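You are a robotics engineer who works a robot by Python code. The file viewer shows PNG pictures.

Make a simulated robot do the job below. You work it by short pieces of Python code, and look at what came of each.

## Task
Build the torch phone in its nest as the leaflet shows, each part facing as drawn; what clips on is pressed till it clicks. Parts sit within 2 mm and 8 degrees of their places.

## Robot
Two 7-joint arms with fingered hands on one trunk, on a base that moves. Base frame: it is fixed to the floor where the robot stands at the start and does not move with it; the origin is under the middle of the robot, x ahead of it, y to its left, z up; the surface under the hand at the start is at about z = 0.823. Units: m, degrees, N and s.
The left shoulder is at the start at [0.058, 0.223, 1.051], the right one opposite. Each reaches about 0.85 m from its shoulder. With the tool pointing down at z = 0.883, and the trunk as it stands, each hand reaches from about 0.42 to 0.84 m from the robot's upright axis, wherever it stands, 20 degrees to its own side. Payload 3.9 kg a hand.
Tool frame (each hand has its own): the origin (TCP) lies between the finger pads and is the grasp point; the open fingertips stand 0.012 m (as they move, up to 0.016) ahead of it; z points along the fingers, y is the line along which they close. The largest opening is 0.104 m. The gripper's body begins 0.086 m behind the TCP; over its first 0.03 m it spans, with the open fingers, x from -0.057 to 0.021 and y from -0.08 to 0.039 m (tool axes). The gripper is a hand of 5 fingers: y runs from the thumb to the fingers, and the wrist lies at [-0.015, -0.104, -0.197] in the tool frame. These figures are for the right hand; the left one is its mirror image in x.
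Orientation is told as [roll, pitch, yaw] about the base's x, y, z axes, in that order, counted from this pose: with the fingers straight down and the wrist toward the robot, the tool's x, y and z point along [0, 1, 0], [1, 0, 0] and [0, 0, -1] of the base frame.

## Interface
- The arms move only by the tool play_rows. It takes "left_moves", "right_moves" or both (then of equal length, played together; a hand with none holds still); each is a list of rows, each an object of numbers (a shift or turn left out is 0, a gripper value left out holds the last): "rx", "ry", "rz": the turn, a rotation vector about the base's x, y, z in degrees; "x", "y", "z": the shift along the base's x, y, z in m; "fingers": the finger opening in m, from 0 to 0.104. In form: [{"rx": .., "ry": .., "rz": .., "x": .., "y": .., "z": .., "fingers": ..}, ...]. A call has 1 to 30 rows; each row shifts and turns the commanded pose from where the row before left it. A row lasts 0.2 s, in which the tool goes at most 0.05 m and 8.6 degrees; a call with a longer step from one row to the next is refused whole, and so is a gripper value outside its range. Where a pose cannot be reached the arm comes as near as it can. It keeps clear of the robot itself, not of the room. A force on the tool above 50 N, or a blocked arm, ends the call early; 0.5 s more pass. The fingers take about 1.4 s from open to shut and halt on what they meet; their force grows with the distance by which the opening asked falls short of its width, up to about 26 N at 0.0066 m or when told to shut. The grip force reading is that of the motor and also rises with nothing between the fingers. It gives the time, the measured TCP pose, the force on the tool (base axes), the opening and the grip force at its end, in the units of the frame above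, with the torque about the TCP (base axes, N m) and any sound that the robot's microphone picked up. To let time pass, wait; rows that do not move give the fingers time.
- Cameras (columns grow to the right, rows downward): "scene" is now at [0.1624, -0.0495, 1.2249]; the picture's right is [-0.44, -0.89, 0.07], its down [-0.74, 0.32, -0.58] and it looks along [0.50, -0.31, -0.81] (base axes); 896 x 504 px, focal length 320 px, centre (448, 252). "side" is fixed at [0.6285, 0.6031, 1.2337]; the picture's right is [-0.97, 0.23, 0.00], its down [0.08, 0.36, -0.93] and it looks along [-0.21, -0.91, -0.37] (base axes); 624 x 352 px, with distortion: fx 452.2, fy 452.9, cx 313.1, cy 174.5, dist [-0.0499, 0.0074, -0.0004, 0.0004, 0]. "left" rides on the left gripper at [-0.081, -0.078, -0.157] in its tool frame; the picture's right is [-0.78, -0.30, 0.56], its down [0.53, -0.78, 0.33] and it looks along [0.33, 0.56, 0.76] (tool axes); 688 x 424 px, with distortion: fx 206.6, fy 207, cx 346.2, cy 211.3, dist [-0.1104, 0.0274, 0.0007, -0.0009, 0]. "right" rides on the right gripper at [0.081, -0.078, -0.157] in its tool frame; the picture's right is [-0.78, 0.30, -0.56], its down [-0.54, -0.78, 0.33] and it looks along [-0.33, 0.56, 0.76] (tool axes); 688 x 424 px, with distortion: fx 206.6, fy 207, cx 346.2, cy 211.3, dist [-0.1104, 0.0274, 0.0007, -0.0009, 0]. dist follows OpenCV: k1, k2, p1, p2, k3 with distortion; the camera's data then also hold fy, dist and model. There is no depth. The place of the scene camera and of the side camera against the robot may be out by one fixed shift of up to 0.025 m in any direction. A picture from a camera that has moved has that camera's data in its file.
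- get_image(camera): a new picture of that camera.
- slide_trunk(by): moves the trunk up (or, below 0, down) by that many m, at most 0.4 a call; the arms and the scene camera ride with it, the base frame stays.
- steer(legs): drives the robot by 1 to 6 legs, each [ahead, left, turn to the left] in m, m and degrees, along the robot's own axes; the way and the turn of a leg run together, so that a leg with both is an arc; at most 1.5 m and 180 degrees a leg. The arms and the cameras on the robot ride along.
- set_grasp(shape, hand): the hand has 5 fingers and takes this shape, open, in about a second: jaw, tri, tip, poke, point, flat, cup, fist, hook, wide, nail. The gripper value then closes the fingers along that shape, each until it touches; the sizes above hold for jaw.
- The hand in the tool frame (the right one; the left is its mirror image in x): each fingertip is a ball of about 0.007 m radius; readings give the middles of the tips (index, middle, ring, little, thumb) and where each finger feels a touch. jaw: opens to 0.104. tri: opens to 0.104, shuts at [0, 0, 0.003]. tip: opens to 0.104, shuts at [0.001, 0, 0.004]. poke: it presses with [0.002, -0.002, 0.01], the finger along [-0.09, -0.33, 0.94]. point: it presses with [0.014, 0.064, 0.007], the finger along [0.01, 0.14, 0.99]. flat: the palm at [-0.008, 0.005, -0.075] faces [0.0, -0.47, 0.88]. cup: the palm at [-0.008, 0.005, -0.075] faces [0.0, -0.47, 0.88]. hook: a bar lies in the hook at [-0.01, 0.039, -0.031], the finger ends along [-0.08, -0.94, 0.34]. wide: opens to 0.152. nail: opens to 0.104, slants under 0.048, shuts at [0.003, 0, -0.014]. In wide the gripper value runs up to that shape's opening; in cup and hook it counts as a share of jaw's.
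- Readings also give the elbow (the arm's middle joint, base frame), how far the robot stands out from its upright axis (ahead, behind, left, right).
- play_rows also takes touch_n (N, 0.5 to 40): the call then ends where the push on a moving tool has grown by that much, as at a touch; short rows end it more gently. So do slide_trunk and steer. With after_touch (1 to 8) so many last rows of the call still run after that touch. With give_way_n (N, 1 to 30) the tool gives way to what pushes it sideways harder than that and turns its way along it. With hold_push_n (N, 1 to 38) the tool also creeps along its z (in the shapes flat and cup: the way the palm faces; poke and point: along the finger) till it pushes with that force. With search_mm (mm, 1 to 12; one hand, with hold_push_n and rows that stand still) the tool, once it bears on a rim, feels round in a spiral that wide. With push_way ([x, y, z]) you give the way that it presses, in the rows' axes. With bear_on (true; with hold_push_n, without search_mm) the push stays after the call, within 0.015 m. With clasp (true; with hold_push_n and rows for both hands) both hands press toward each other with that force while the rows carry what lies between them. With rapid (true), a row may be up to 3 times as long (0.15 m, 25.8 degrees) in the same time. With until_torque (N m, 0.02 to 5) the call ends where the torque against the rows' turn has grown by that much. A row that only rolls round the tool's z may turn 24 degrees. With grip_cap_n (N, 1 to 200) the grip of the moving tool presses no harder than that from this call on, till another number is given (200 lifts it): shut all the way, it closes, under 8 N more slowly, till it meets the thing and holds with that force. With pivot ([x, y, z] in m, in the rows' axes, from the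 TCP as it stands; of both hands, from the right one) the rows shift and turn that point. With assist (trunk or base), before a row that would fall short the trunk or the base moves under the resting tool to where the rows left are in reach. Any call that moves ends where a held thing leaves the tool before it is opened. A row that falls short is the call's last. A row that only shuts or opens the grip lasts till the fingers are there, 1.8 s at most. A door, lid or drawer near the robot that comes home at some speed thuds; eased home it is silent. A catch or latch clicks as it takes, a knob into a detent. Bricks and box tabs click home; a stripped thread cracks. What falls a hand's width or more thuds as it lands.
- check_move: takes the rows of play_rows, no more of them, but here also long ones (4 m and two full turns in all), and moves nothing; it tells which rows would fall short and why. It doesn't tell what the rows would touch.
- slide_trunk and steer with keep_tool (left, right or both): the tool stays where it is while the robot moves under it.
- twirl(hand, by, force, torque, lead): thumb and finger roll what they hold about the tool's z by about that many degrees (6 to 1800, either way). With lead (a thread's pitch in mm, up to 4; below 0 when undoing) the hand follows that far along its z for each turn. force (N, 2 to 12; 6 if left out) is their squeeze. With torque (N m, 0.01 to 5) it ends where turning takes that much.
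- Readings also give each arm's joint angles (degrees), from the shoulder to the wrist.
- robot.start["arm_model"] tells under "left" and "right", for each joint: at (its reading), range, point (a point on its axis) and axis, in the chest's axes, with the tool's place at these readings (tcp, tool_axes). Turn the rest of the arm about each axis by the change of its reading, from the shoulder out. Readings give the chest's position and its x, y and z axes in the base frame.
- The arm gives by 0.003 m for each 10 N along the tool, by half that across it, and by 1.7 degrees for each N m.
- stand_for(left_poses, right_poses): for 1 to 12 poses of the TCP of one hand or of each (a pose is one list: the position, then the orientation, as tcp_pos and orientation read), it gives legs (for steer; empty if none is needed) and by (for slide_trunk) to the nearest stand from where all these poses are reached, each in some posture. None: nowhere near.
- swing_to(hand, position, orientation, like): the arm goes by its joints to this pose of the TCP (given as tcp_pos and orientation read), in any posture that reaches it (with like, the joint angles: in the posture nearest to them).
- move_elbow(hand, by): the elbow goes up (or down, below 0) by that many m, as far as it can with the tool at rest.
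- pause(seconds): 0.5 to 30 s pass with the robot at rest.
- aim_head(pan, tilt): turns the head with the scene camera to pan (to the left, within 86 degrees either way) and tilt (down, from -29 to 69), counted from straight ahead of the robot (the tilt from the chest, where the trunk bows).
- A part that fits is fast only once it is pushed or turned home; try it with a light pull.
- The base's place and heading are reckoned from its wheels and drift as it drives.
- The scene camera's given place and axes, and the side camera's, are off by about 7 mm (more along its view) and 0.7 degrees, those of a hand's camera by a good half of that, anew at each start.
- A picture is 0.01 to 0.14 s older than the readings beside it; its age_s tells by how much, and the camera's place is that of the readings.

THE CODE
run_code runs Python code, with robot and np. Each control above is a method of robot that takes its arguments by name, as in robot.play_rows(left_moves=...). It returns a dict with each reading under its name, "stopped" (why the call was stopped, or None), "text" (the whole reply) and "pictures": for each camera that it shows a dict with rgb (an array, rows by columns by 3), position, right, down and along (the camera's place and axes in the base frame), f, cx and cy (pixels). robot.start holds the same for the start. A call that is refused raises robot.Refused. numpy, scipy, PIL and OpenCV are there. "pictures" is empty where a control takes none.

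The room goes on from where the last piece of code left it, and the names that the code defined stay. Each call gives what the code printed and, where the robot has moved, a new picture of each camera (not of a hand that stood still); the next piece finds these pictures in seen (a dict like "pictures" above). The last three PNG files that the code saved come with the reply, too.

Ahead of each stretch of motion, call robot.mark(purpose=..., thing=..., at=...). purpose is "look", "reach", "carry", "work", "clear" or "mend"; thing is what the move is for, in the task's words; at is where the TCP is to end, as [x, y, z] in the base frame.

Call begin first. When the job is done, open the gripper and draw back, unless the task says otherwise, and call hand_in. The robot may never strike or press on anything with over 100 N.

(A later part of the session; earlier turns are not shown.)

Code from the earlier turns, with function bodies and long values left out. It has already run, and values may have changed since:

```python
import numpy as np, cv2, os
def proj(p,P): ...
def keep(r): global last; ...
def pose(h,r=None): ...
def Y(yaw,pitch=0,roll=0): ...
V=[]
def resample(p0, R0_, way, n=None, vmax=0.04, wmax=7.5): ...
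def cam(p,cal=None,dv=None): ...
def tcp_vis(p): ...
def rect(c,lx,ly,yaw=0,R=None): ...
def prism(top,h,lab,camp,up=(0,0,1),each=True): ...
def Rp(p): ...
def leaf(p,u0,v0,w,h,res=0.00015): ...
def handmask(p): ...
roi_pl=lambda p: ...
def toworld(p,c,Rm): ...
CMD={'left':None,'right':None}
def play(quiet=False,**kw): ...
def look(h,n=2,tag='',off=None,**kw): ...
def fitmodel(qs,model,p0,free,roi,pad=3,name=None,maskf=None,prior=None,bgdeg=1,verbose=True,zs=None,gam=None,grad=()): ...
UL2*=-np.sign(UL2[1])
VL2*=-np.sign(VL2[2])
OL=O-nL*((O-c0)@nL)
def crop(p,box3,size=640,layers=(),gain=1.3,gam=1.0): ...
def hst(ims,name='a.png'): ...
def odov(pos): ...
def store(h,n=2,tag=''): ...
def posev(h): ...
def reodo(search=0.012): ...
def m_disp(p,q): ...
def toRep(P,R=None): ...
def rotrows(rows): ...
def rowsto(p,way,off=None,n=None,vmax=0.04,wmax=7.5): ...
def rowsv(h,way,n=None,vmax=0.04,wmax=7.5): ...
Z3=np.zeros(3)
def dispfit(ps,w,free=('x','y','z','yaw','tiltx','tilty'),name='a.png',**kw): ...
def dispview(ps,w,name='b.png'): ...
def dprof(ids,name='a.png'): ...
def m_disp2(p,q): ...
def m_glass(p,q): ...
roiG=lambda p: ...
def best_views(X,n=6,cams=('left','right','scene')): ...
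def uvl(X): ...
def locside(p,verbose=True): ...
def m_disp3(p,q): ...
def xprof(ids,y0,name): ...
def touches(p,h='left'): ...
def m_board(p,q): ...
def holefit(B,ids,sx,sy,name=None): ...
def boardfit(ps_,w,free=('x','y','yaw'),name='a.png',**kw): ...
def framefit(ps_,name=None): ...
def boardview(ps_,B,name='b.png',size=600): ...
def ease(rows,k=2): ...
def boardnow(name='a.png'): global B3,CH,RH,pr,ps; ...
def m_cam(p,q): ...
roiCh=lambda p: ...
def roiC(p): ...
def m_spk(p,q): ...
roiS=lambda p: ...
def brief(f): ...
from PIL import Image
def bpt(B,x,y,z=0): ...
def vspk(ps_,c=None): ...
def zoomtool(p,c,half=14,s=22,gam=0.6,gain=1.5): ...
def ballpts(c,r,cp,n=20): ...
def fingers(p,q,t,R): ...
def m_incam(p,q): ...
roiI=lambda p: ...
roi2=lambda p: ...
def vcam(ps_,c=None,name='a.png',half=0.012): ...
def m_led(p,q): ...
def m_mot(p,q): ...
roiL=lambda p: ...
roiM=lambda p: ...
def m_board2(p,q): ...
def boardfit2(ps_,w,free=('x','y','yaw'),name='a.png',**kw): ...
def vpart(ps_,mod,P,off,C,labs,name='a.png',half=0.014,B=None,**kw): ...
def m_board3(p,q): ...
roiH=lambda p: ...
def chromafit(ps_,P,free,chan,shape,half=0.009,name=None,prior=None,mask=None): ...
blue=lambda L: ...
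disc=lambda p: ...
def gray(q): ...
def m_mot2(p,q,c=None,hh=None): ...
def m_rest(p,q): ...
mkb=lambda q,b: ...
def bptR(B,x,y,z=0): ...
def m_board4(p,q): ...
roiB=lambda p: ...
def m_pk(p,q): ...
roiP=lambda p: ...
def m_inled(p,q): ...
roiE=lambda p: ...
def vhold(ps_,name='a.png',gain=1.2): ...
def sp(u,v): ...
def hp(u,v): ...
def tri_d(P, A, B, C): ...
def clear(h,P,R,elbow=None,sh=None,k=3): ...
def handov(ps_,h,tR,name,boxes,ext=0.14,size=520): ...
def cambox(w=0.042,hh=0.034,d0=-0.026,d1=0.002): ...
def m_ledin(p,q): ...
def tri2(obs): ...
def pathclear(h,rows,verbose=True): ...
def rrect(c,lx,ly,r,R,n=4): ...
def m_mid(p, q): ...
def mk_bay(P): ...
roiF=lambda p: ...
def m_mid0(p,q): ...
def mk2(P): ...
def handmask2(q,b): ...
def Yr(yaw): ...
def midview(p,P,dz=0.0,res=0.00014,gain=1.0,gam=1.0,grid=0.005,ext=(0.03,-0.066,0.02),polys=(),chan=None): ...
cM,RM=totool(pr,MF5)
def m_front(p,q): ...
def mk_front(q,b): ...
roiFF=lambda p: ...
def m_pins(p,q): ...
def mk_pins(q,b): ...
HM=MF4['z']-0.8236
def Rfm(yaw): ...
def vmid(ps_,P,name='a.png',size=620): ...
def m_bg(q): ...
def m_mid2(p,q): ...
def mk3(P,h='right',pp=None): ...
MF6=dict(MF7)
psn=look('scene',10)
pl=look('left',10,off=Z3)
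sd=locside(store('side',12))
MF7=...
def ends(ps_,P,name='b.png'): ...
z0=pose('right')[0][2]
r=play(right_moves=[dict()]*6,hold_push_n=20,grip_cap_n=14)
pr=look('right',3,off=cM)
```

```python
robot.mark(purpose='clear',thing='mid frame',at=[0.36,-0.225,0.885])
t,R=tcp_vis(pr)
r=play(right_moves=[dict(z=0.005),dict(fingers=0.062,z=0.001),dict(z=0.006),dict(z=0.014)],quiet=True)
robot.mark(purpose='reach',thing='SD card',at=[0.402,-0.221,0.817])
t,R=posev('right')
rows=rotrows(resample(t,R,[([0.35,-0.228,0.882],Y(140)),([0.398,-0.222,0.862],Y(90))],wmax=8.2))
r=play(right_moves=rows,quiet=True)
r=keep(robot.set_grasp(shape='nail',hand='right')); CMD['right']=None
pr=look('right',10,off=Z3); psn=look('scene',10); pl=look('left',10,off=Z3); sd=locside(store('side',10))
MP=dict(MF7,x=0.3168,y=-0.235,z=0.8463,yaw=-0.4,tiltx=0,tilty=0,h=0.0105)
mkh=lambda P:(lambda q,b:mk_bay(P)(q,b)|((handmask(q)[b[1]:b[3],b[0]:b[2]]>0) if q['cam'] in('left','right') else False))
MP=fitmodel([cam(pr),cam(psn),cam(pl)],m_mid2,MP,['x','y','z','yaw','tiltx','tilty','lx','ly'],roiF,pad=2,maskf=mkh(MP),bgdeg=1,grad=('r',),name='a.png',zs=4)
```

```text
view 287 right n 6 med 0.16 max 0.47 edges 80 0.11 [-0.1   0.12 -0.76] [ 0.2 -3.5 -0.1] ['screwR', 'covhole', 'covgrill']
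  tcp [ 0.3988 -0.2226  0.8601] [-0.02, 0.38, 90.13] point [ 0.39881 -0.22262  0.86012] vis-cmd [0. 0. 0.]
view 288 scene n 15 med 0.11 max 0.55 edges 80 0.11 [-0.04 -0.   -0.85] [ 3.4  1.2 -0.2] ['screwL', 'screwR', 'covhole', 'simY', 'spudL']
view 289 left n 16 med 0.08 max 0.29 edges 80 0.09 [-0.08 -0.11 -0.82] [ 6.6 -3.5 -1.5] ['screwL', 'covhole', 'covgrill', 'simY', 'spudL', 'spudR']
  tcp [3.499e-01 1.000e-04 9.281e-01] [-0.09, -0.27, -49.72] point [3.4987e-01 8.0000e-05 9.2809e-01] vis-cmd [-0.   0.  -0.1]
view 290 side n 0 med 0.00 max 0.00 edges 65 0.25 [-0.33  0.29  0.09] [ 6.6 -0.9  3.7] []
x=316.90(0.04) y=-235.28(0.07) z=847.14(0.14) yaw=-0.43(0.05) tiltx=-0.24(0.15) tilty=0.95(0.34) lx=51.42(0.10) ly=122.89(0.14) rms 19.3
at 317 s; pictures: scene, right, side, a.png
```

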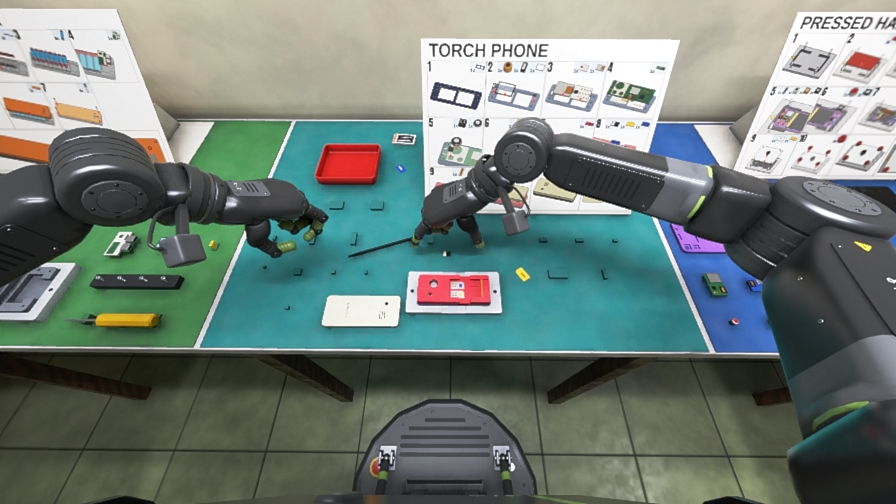

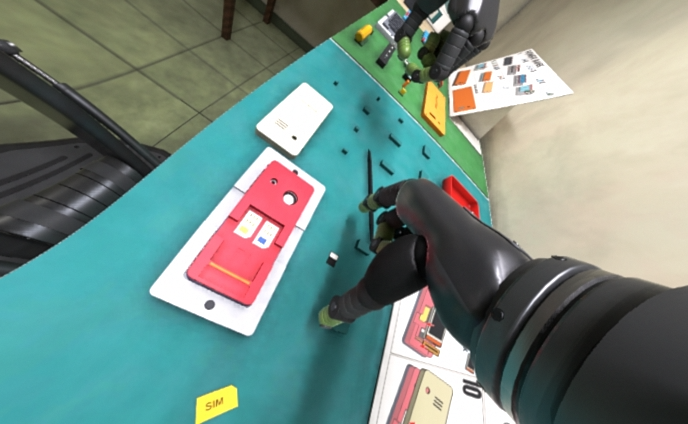

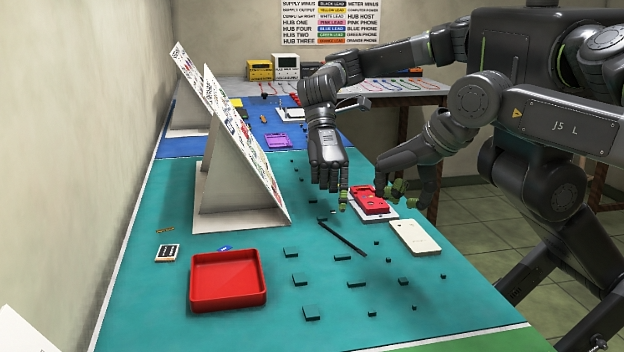

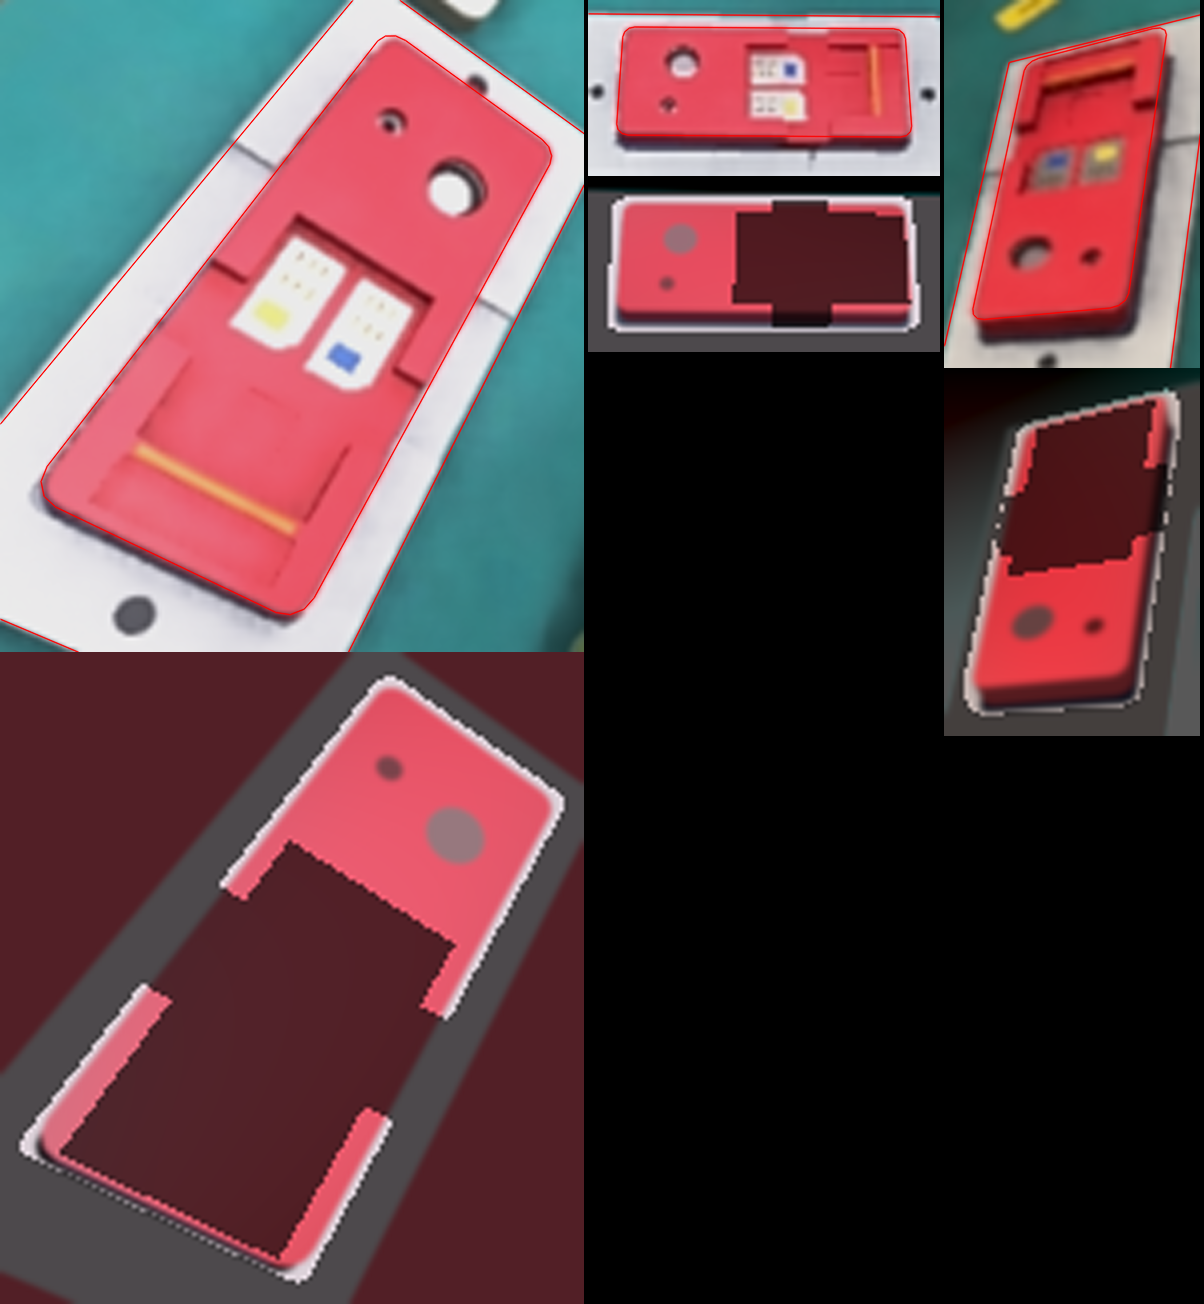

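```python
import inspect
Image.fromarray(pr['rgb']).resize((1376,848),Image.BICUBIC).save('a.png')
Image.fromarray(psn['rgb']).resize((1792,1008),Image.BICUBIC).save('b.png')
Image.fromarray(midview(pr,MP,dz=-0.005,res=0.0001,gain=1.2)).save('c.png')
```

```text
at 317 s; pictures: a.png, b.png, c.png
```

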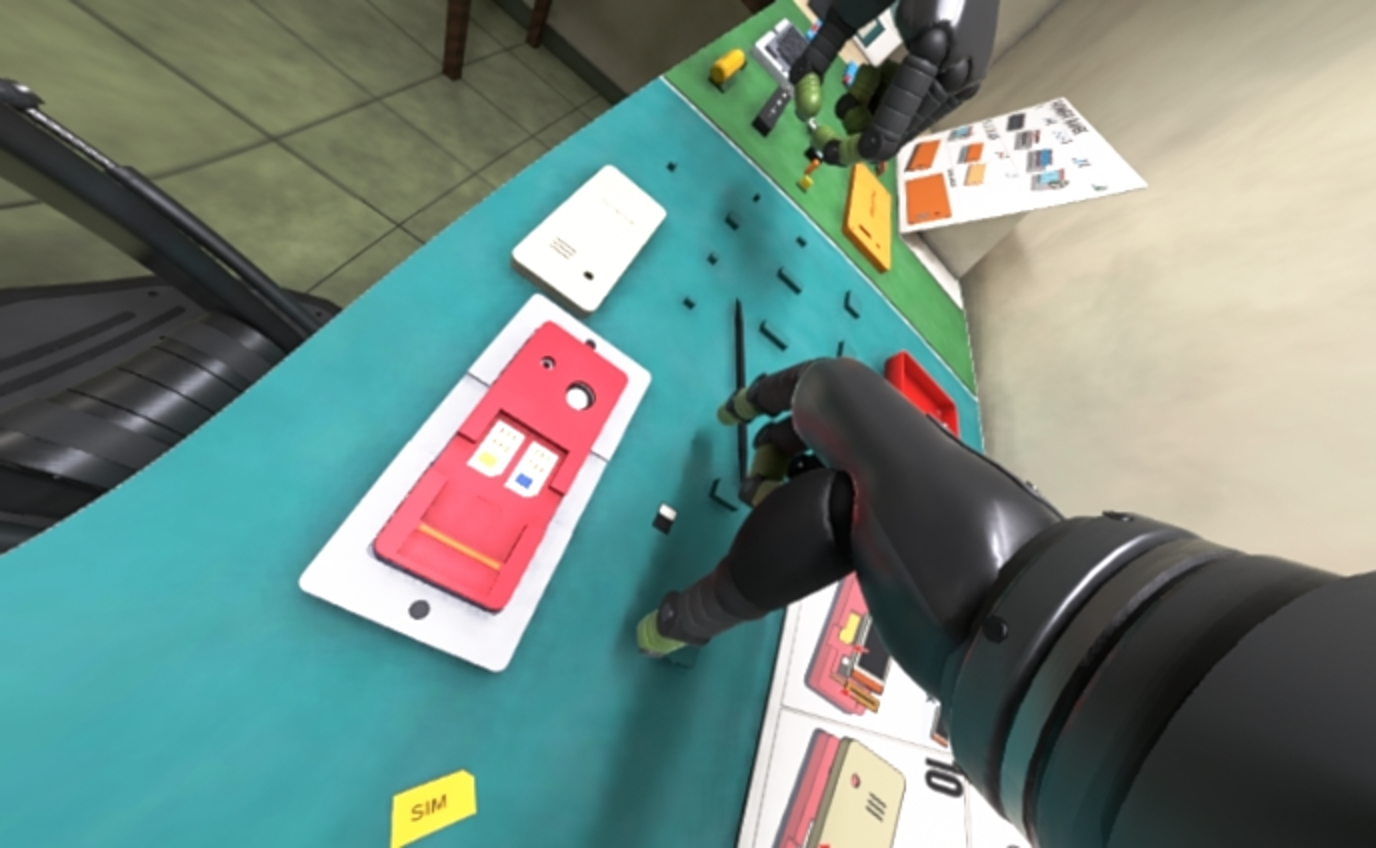

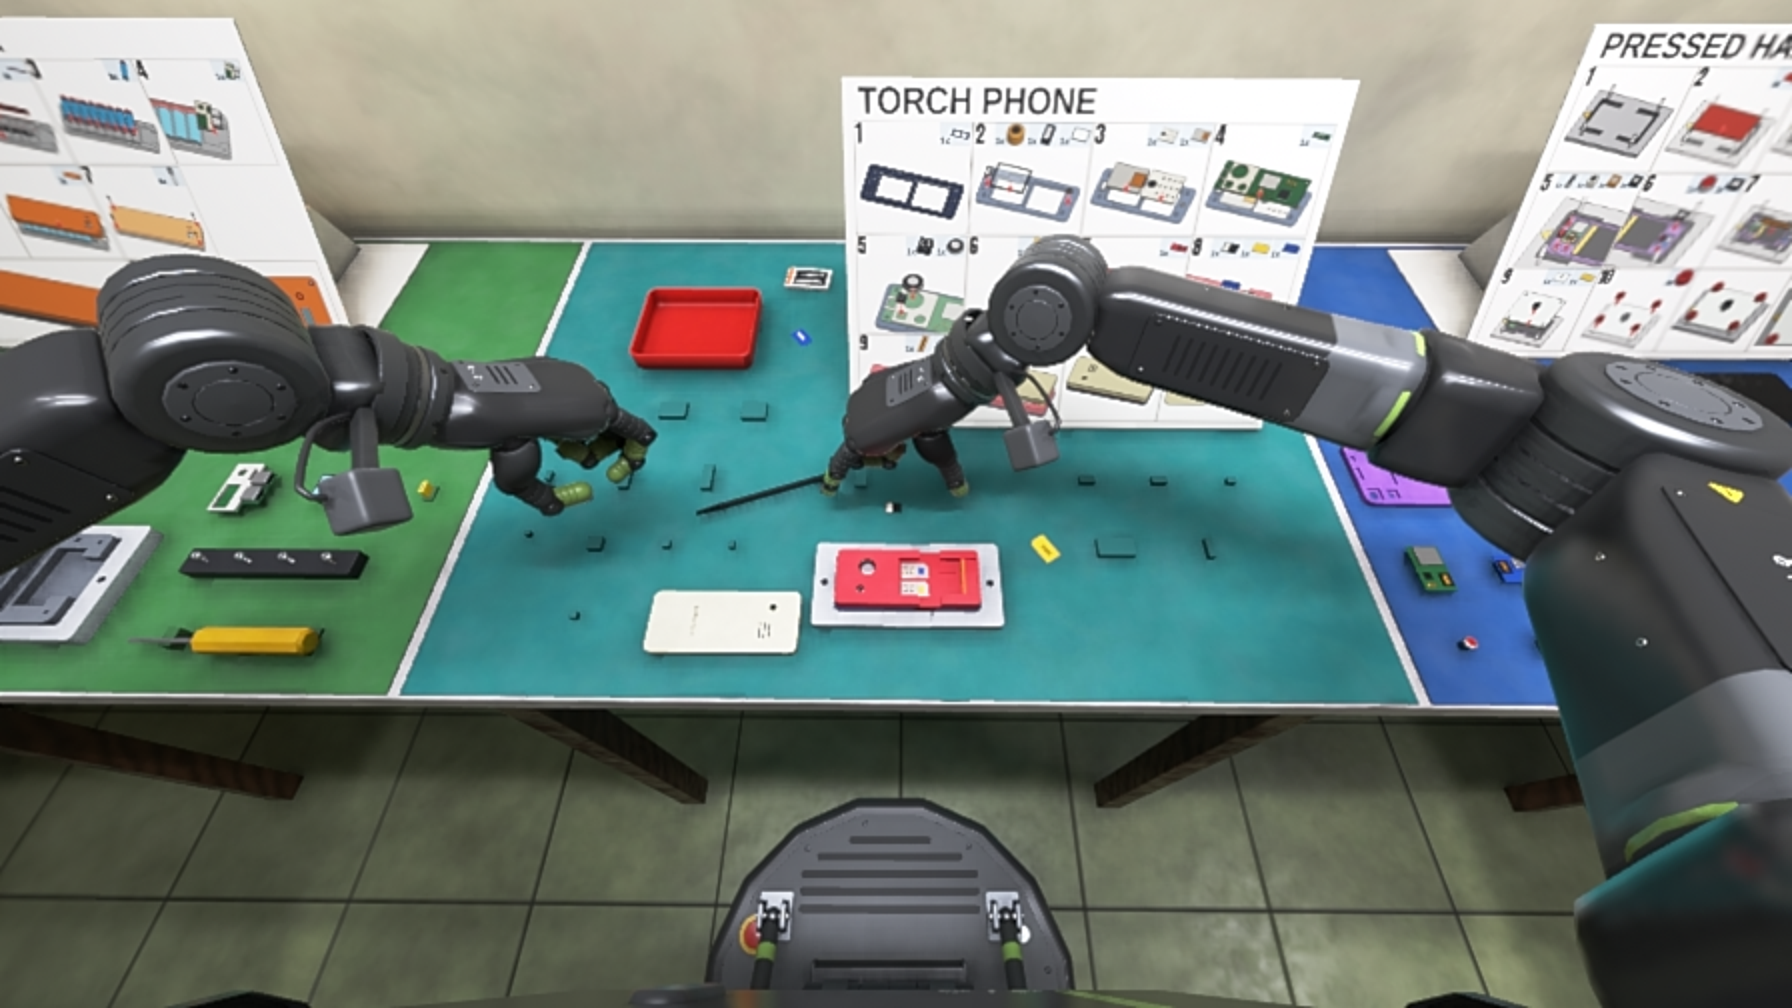

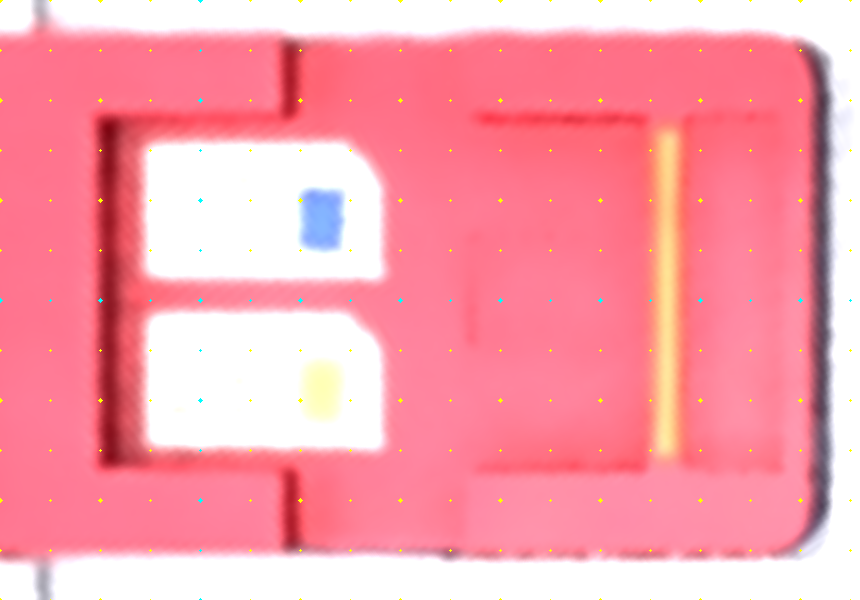

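```python
print(OL,UL2,VL2)
# choose best views of the leaflet for each panel
def bestleaf(u,v,n=3):
    X=OL+UL2*u+VL2*v; out=[]
    for i,p in enumerate(V):
        if p['cam']=='side': continue
        q=cam(p); uv=proj(q,np.array([X,X+UL2*0.001,X+VL2*0.001]))
        if not np.isfinite(uv).all(): continue
        if not(10<uv[0,0]<p['rgb'].shape[1]-10 and 10<uv[0,1]<p['rgb'].shape[0]-10): continue
        d=X-q['position']
        if d@q['along']/np.linalg.norm(d)<0.4: continue
        a=abs(np.cross(uv[1]-uv[0],uv[2]-uv[0]))
        c=p['rgb'][int(uv[0,1])-8:int(uv[0,1])+8,int(uv[0,0])-8:int(uv[0,0])+8].mean()
        if c>110: out.append((round(float(a),2),i,p['cam']))
    return sorted(out)[::-1][:n]
im=leaf(psn,0,0,0.43,0.32,0.0005); Image.fromarray(np.clip(im,0,255).astype(np.uint8)).save('a.png')
```

```text
[ 0.64653306 -0.18480967  1.08900898] [-0.00847122 -0.99996412  0.        ] [-0.50105679  0.00424472 -0.86540399]
at 317 s; pictures: a.png
```

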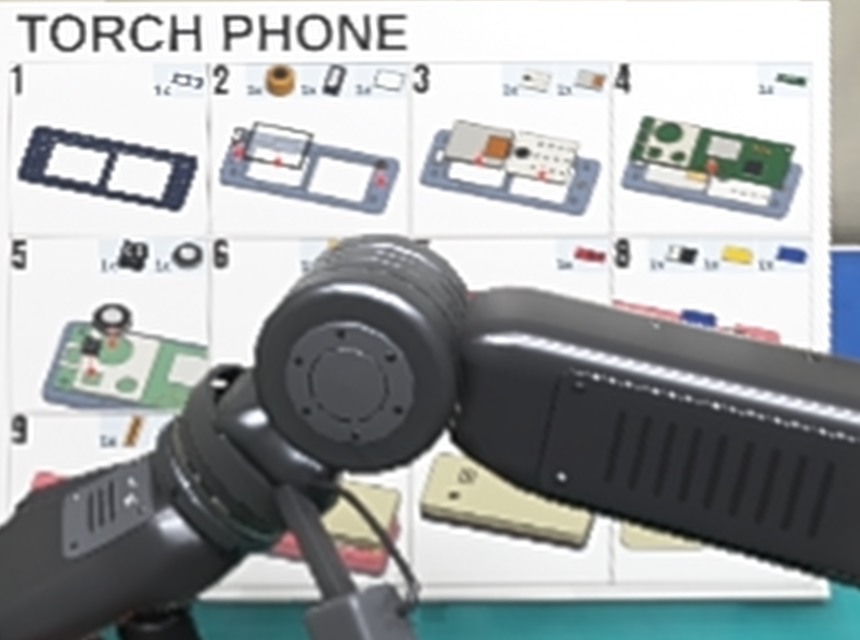

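```python
for nm,(u,v) in dict(p8=(0.355,0.165),p9=(0.055,0.25),p10=(0.155,0.25),p11=(0.255,0.25)).items(): print(nm,bestleaf(u,v,8))
def pan(i,u0,v0,w=0.104,h=0.09,res=0.00017): return np.clip(leaf(V[i],u0,v0,w,h,res),0,255).astype(np.uint8)
hst([pan(b[1],0.304,0.118) for b in bestleaf(0.355,0.165,3)],'a.png')
hst([pan(b[1],0.002,0.205) for b in bestleaf(0.055,0.25,3)],'b.png')
hst([pan(b[1],0.104,0.205) for b in bestleaf(0.155,0.25,3)],'c.png')
```

```text
p8 [(0.94, 266, 'right'), (0.71, 161, 'right'), (0.69, 157, 'right'), (0.62, 168, 'right'), (0.62, 156, 'right'), (0.62, 108, 'right'), (0.61, 169, 'right'), (0.61, 162, 'right')]
p9 [(1.12, 186, 'right'), (1.11, 188, 'right'), (0.97, 183, 'right'), (0.9, 191, 'right'), (0.47, 174, 'right'), (0.47, 170, 'right'), (0.46, 177, 'right'), (0.46, 57, 'right')]
p10 [(0.88, 167, 'right'), (0.84, 138, 'left'), (0.8, 152, 'left'), (0.8, 142, 'left'), (0.8, 140, 'left'), (0.8, 139, 'left'), (0.79, 151, 'left'), (0.78, 250, 'left')]
p11 [(0.84, 86, 'left'), (0.76, 154, 'left'), (0.75, 161, 'right'), (0.73, 157, 'right'), (0.71, 168, 'right'), (0.7, 169, 'right'), (0.66, 167, 'right'), (0.66, 108, 'right')]
at 317 s; pictures: a.png, b.png, c.png
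```

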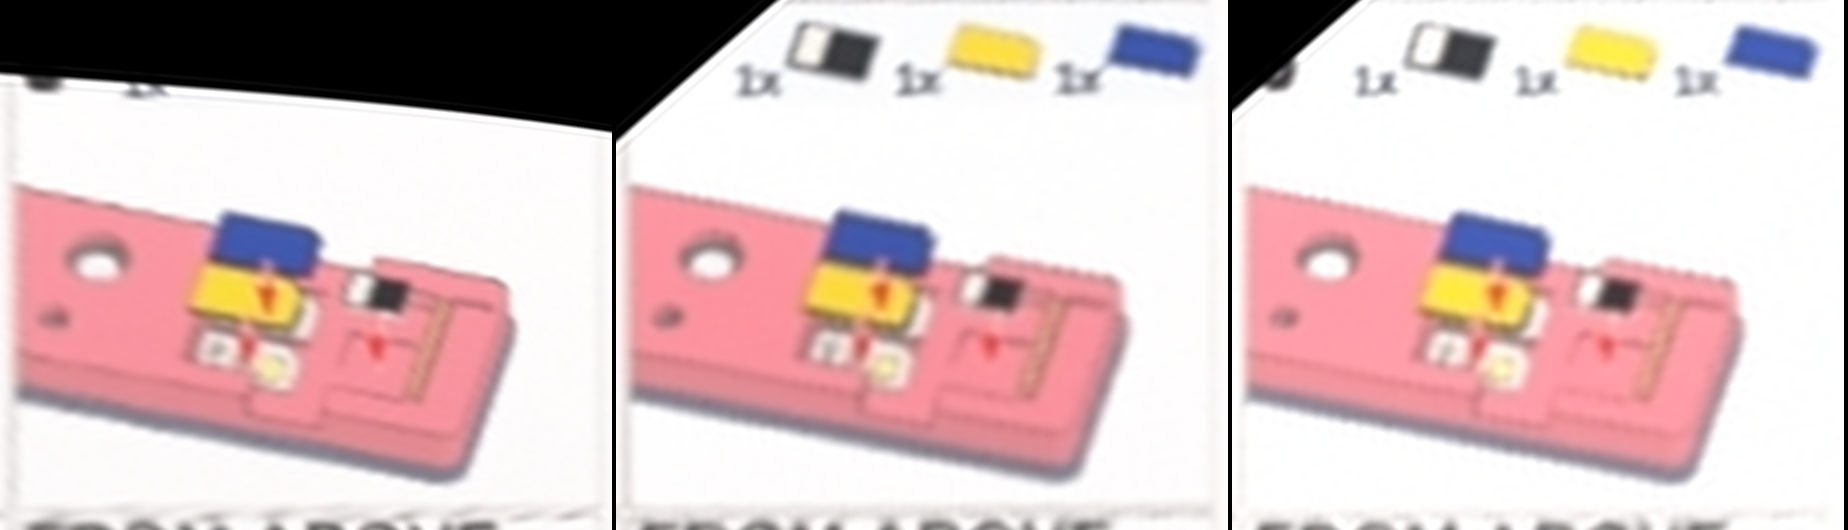

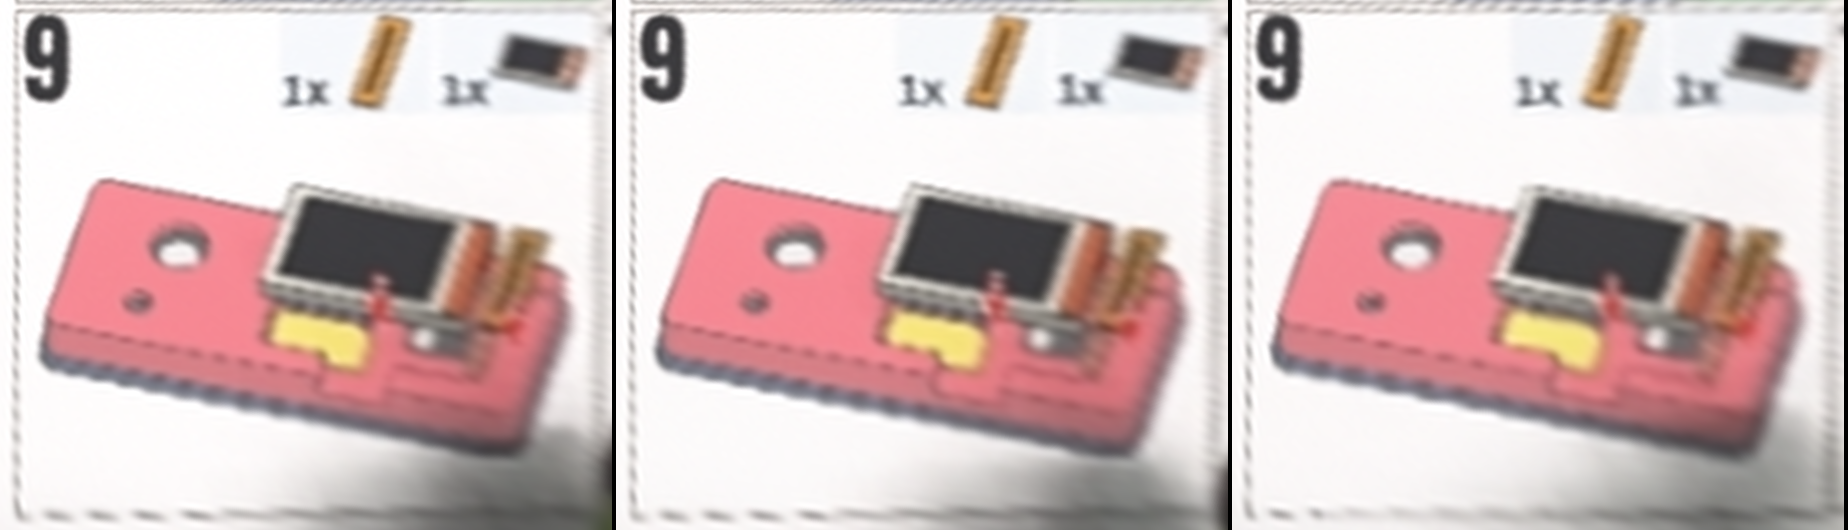

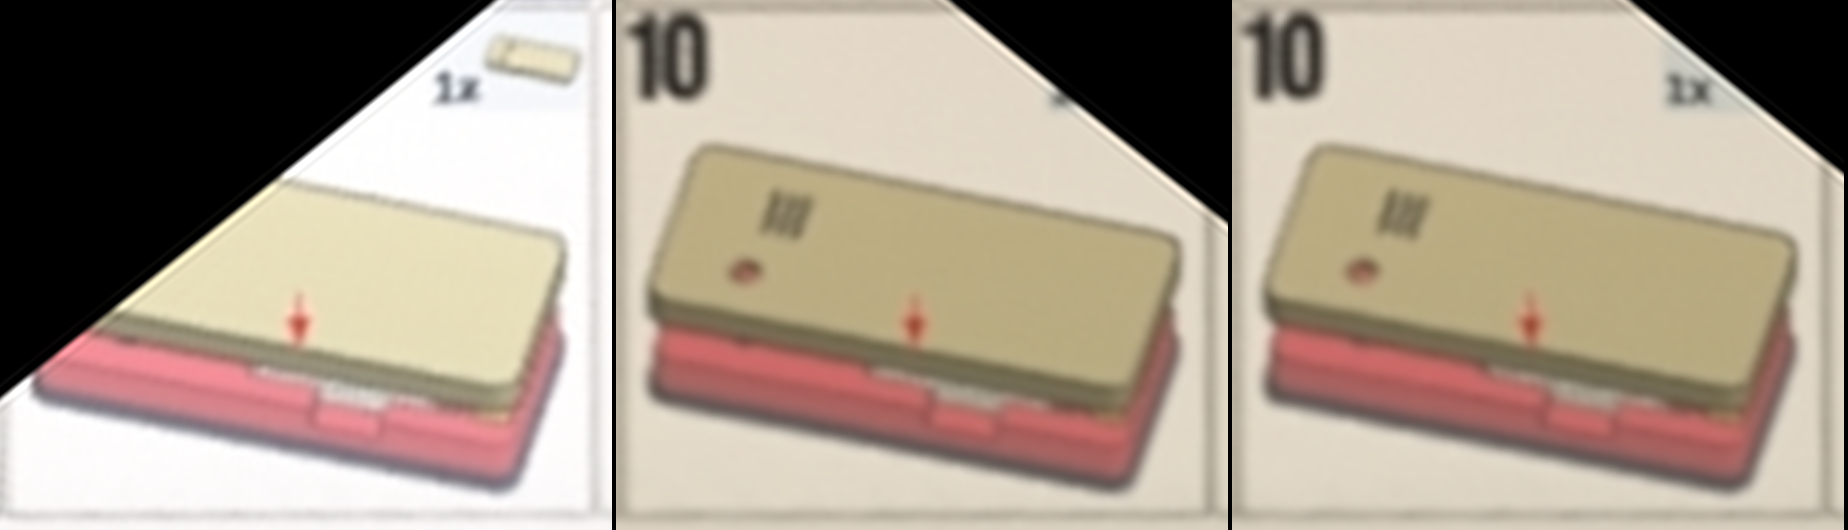

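```python
bv=best_views(np.array([0.4001,-0.2229,0.8245]),12) if 'n' in inspect.signature(best_views).parameters else best_views(np.array([0.4001,-0.2229,0.8245]))
print(bv)
```

```text
[(1.72, 72, 'left', [648, 311]), (1.28, 163, 'right', [124, 34]), (1.15, 33, 'left', [302, 358]), (1.14, 32, 'left', [303, 358]), (1.13, 31, 'left', [305, 356]), (1.11, 28, 'left', [307, 357]), (1.07, 34, 'left', [313, 355]), (1.02, 43, 'right', [396, 328]), (1.01, 42, 'right', [394, 328]), (1.0, 41, 'right', [394, 327]), (0.99, 212, 'left', [297, 306]), (0.99, 39, 'right', [391, 329])]
at 317 s; pictures: none, as the robot has not moved
```

```python
X=np.array([0.4001,-0.2229,0.8245])
bv=best_views(X,60); print([(b[0],b[1],b[2][0]) for b in bv])
box=X+np.array([[a,b,c] for a in(-.012,.012) for b in(-.014,.014) for c in(0,0.002)])
ids=[72,163,33,43,212,287]
ims=[crop(V[i],box,size=420,gain=1.2) for i in ids]
hst(ims[:3],'a.png'); hst(ims[3:],'b.png')
```

```text
[(1.72, 72, 'l'), (1.28, 163, 'r'), (1.15, 33, 'l'), (1.14, 32, 'l'), (1.13, 31, 'l'), (1.11, 28, 'l'), (1.07, 34, 'l'), (1.02, 43, 'r'), (1.01, 42, 'r'), (1.0, 41, 'r'), (0.99, 212, 'l'), (0.99, 39, 'r'), (0.98, 214, 'l'), (0.87, 114, 'l'), (0.87, 112, 'l'), (0.86, 196, 'r'), (0.86, 152, 'l'), (0.86, 110, 'l'), (0.86, 107, 'l'), (0.86, 44, 'r'), (0.85, 286, 'r'), (0.85, 211, 'l'), (0.85, 151, 'l'), (0.85, 147, 'l'), (0.85, 142, 'l'), (0.85, 140, 'l'), (0.85, 139, 'l'), (0.85, 138, 'l'), (0.84, 282, 'r'), (0.84, 279, 'r'), (0.84, 250, 'l'), (0.84, 209, 'l'), (0.84, 150, 'l'), (0.84, 144, 'l'), (0.83, 276, 'r'), (0.83, 249, 'l'), (0.83, 207, 'l'), (0.83, 194, 'r'), (0.83, 127, 'l'), (0.82, 248, 'l'), (0.82, 205, 'l'), (0.82, 136, 'l'), (0.82, 130, 'l'), (0.82, 129, 'l'), (0.82, 124, 'l'), (0.82, 121, 'l'), (0.82, 119, 'l'), (0.81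, 287, 'r'), (0.81, 223, 'l'), (0.81, 221, 'l'), (0.8, 246, 'l'), (0.8, 225, 'l'), (0.8, 219, 'l'), (0.8, 203, 'l'), (0.8, 201, 'l'), (0.8, 67, 'l'), (0.8, 65, 'l'), (0.8, 63, 'l'), (0.8, 62, 'l'), (0.8, 60, 'l')]
at 317 s; pictures: a.png, b.png
```

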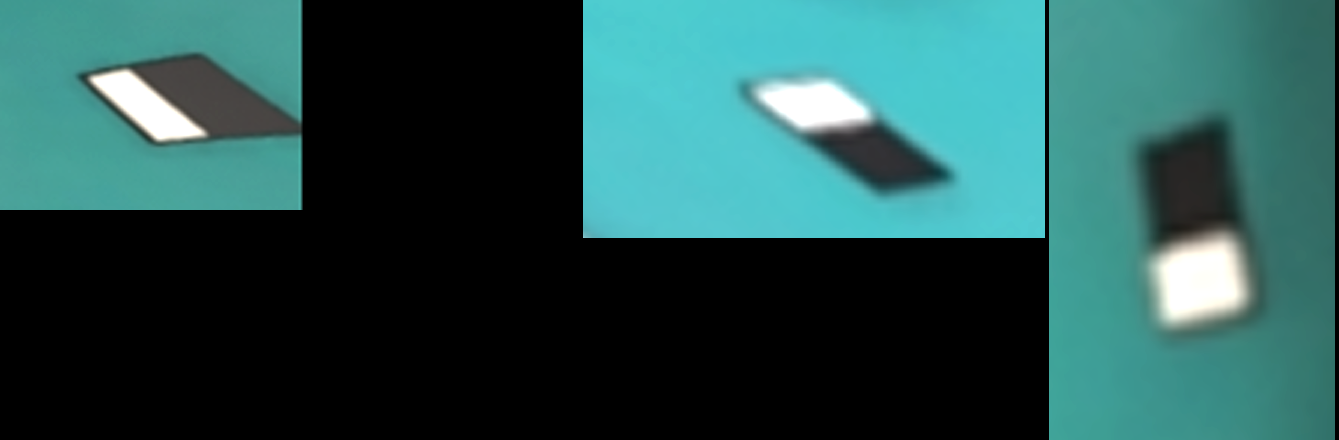

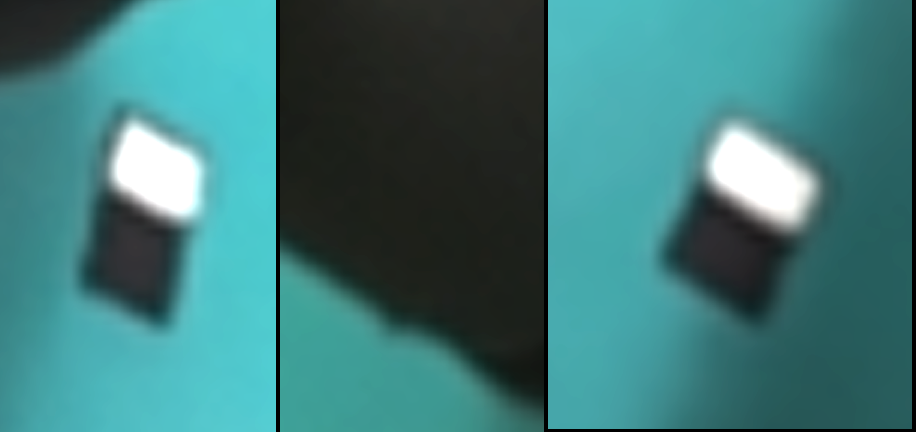

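```python
def m_sd(p,q):
    c=np.array([p['x'],p['y'],p['z']]); R=Rp(p)
    L=prism(rect(c,p['lx'],p['ly'],R=R),p['h'],'b',q['position'],R[:,2],each=False)
    L=[('b',np.vstack([rect(c,p['lx'],p['ly'],R=R),rect(c-R[:,2]*p['h'],p['lx'],p['ly'],R=R)]),None)] if False else L
    L.append(('w',rect(c+R@[0,p['wy'],0],p['wlx'],p['wly'],R=R),None))
    return L
SD0=dict(x=0.4001,y=-0.2229,z=0.8245,yaw=0,lx=0.011,ly=0.015,h=0.0008,wy=0.0045,wlx=0.01,wly=0.005,blur=1.0)
qs=[cam(V[i]) for i in (163,33,43,287,276,114,152)]
SD=fitmodel(qs,m_sd,SD0,['x','y','z','yaw','lx','ly','wy','wlx','wly','blur'],roi_pl,pad=3,name='a.png',bgdeg=2)
for i in (72,163,33,43,287,276,282,286,114,152):
    print(i,end=' '); fitmodel([cam(V[i])],m_sd,dict(SD),['x','y','yaw'],roi_pl,pad=3,bgdeg=2)
```

```text
x=400.60(0.02) y=-222.59(0.03) z=824.39(0.02) yaw=-2.24(0.18) lx=10.55(0.07) ly=14.56(0.07) wy=4.05(0.03) wlx=9.69(0.04) wly=5.30(0.03) blur=0.94(0.02) rms 6.6
72 x=400.51(0.01) y=-222.69(0.01) yaw=-1.80(0.14) rms 7.9
163 x=400.54(0.03) y=-222.60(0.02) yaw=-2.26(0.34) rms 7.4
33 x=400.71(0.03) y=-222.63(0.01) yaw=-2.73(0.32) rms 4.3
43 x=400.40(0.04) y=-222.66(0.02) yaw=-3.31(0.43) rms 6.1
287 x=400.26(0.05) y=-222.55(0.03) yaw=-0.56(0.59) rms 6.9
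276 x=400.76(0.03) y=-222.53(0.02) yaw=-1.47(0.28) rms 5.5
282 x=400.76(0.03) y=-222.51(0.02) yaw=-1.25(0.29) rms 5.6
286 x=400.76(0.03) y=-222.48(0.02) yaw=-1.21(0.30) rms 6.0
114 x=393.80(0.33) y=-214.02(0.29) yaw=-38.88(3.06) rms 0.7
152 x=400.80(0.05) y=-222.63(0.03) yaw=-1.38(0.58) rms 4.7
at 317 s; pictures: a.png
```

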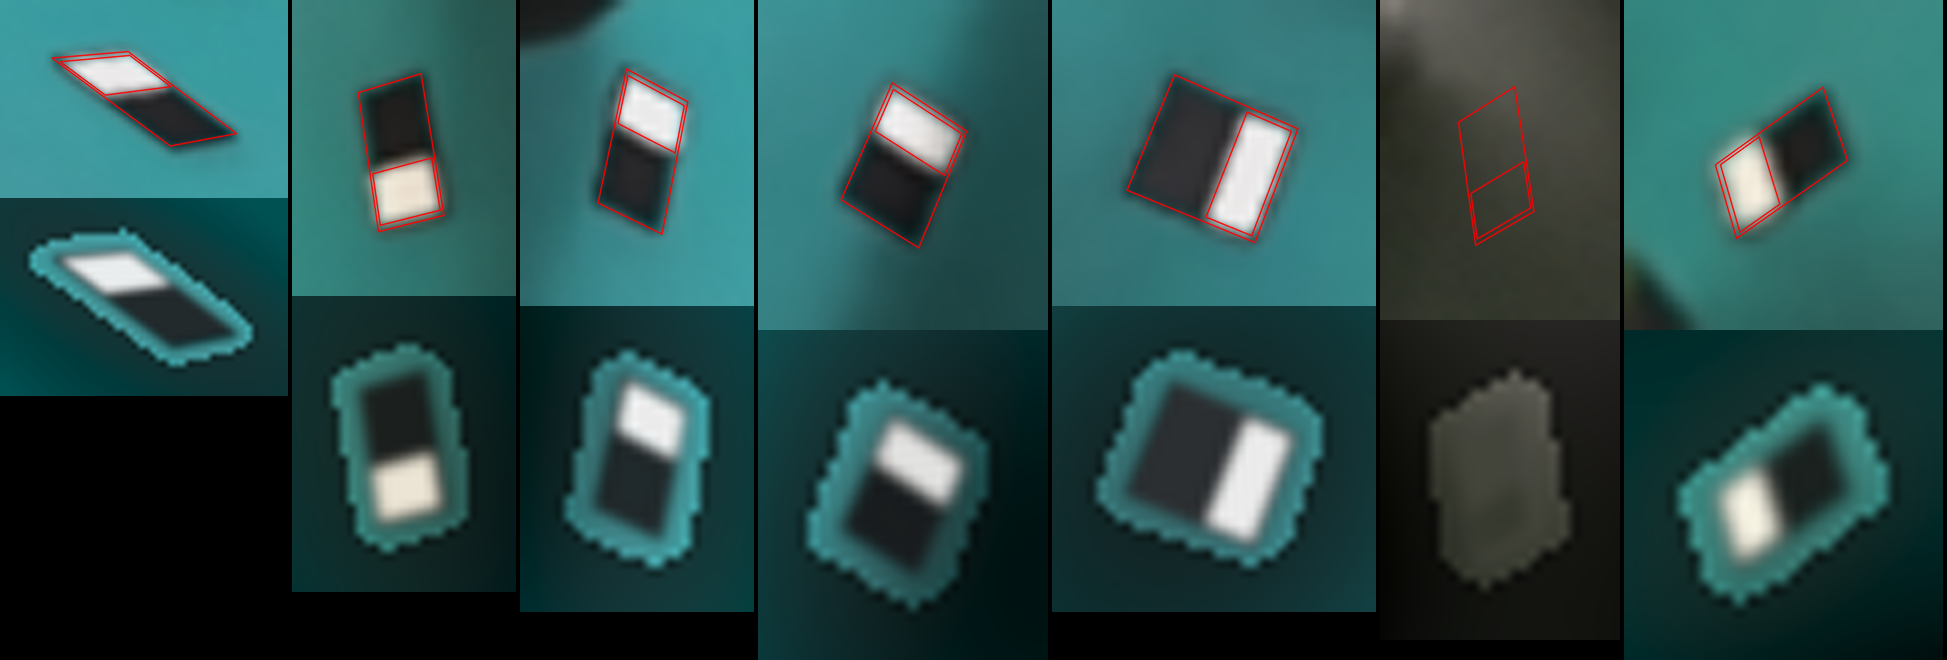

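```python
print(MP)
def enh(p,P,dz,res=0.0001,ext=(0.022,-0.062,0.012),ch=1,lo=None,hi=None,polys=()):
    R=Rp(P); c=np.array([P['x'],P['y'],P['z']])+R[:,2]*dz; q=cam(p)
    xs=np.arange(ext[0],-ext[0],-res); ys=np.arange(ext[2],ext[1],-res); X,Yy=np.meshgrid(xs,ys,indexing='ij')
    W=c+X[...,None]*R[:,0]+Yy[...,None]*R[:,1]; uv=proj(q,W.reshape(-1,3)).reshape(X.shape+(2,)).astype(np.float32)
    g=q['rgbf'].astype(np.float32)@np.array([.299,.587,.114],np.float32)
    im=cv2.remap(g,uv[...,0],uv[...,1],cv2.INTER_CUBIC)
    m=(abs(X)<0.014)&(Yy<-0.022)&(Yy>-0.043); md=np.median(im[m])
    lo=md*0.8 if lo is None else lo; hi=md*1.12 if hi is None else hi
    im=np.clip((im-lo)/(hi-lo)*255,0,255).astype(np.uint8); im=np.dstack([im]*3).copy()
    for x in np.arange(-0.02,0.021,0.005):
        for y in np.arange(-0.06,0.011,0.005):
            big=abs(round(x/0.01)-x/0.01)<1e-6 and abs(round(y/0.01)-y/0.01)<1e-6
            cv2.circle(im,(int(round((ext[2]-y)/res)),int(round((ext[0]-x)/res))),2 if big else 1,(0,255,255) if abs(x)<1e-6 or abs(y)<1e-6 else (255,0,0),-1)
    for pl_ in polys:
        u=np.array([[(ext[2]-b)/res,(ext[0]-a)/res] for a,b in pl_]); cv2.polylines(im,[np.round(u*16).astype(np.int32)],True,(0,0,255),1,cv2.LINE_AA,4)
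    return im
for i in range(268,291): print(i,V[i]['cam'],np.round(cam(V[i])['position'],3))
hst([enh(V[287],MP,-0.0047),enh(V[288],MP,-0.0047)],'a.png')
hst([enh(V[289],MP,-0.0047),enh(V[286],MP,-0.0047)],'b.png')
```

```text
{'x': np.float64(0.3168952679037146), 'y': np.float64(-0.23528194708966907), 'z': np.float64(0.8471430233755629), 'yaw': np.float64(-0.42637379722730256), 'lx': np.float64(0.05142227742671026), 'ly': np.float64(0.1228879874834073), 'rc': np.float64(0.004974413066781654), 'h': 0.0105, 'hx1': np.float64(0.008193662787845491), 'hy1': np.float64(0.03589336392174175), 'hr1': np.float64(0.007255310415561288), 'hx2': np.float64(-0.013029419849395457), 'hy2': np.float64(0.040777318240711694), 'hr2': np.float64(0.0031695045170217245), 'blur': 1.0, 'tiltx': np.float64(-0.23651967150498263), 'tilty': np.float64(0.945665841159525), 'rms': np.float64(19.250070573064733)}
268 scene [ 0.073 -0.227  1.337]
269 right [ 0.18  -0.482  1.017]
270 scene [ 0.073 -0.227  1.337]
271 right [ 0.178 -0.477  0.995]
272 scene [ 0.073 -0.227  1.337]
273 right [ 0.399 -0.315  1.019]
274 scene [ 0.075 -0.225  1.338]
275 left [0.237 0.004 1.082]
276 right [ 0.397 -0.314  1.012]
277 scene [ 0.075 -0.225  1.338]
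278 left [0.238 0.004 1.082]
279 right [ 0.399 -0.313  1.009]
280 scene [ 0.075 -0.225  1.338]
281 left [0.237 0.004 1.081]
282 right [ 0.399 -0.313  1.009]
283 scene [ 0.075 -0.225  1.338]
284 left [0.237 0.004 1.081]
285 side [0.635 0.603 1.238]
286 right [ 0.399 -0.313  1.006]
287 right [ 0.311 -0.303  1.021]
288 scene [ 0.075 -0.226  1.338]
289 left [0.237 0.004 1.081]
290 side [0.635 0.602 1.237]
at 317 s; pictures: a.png, b.png
```

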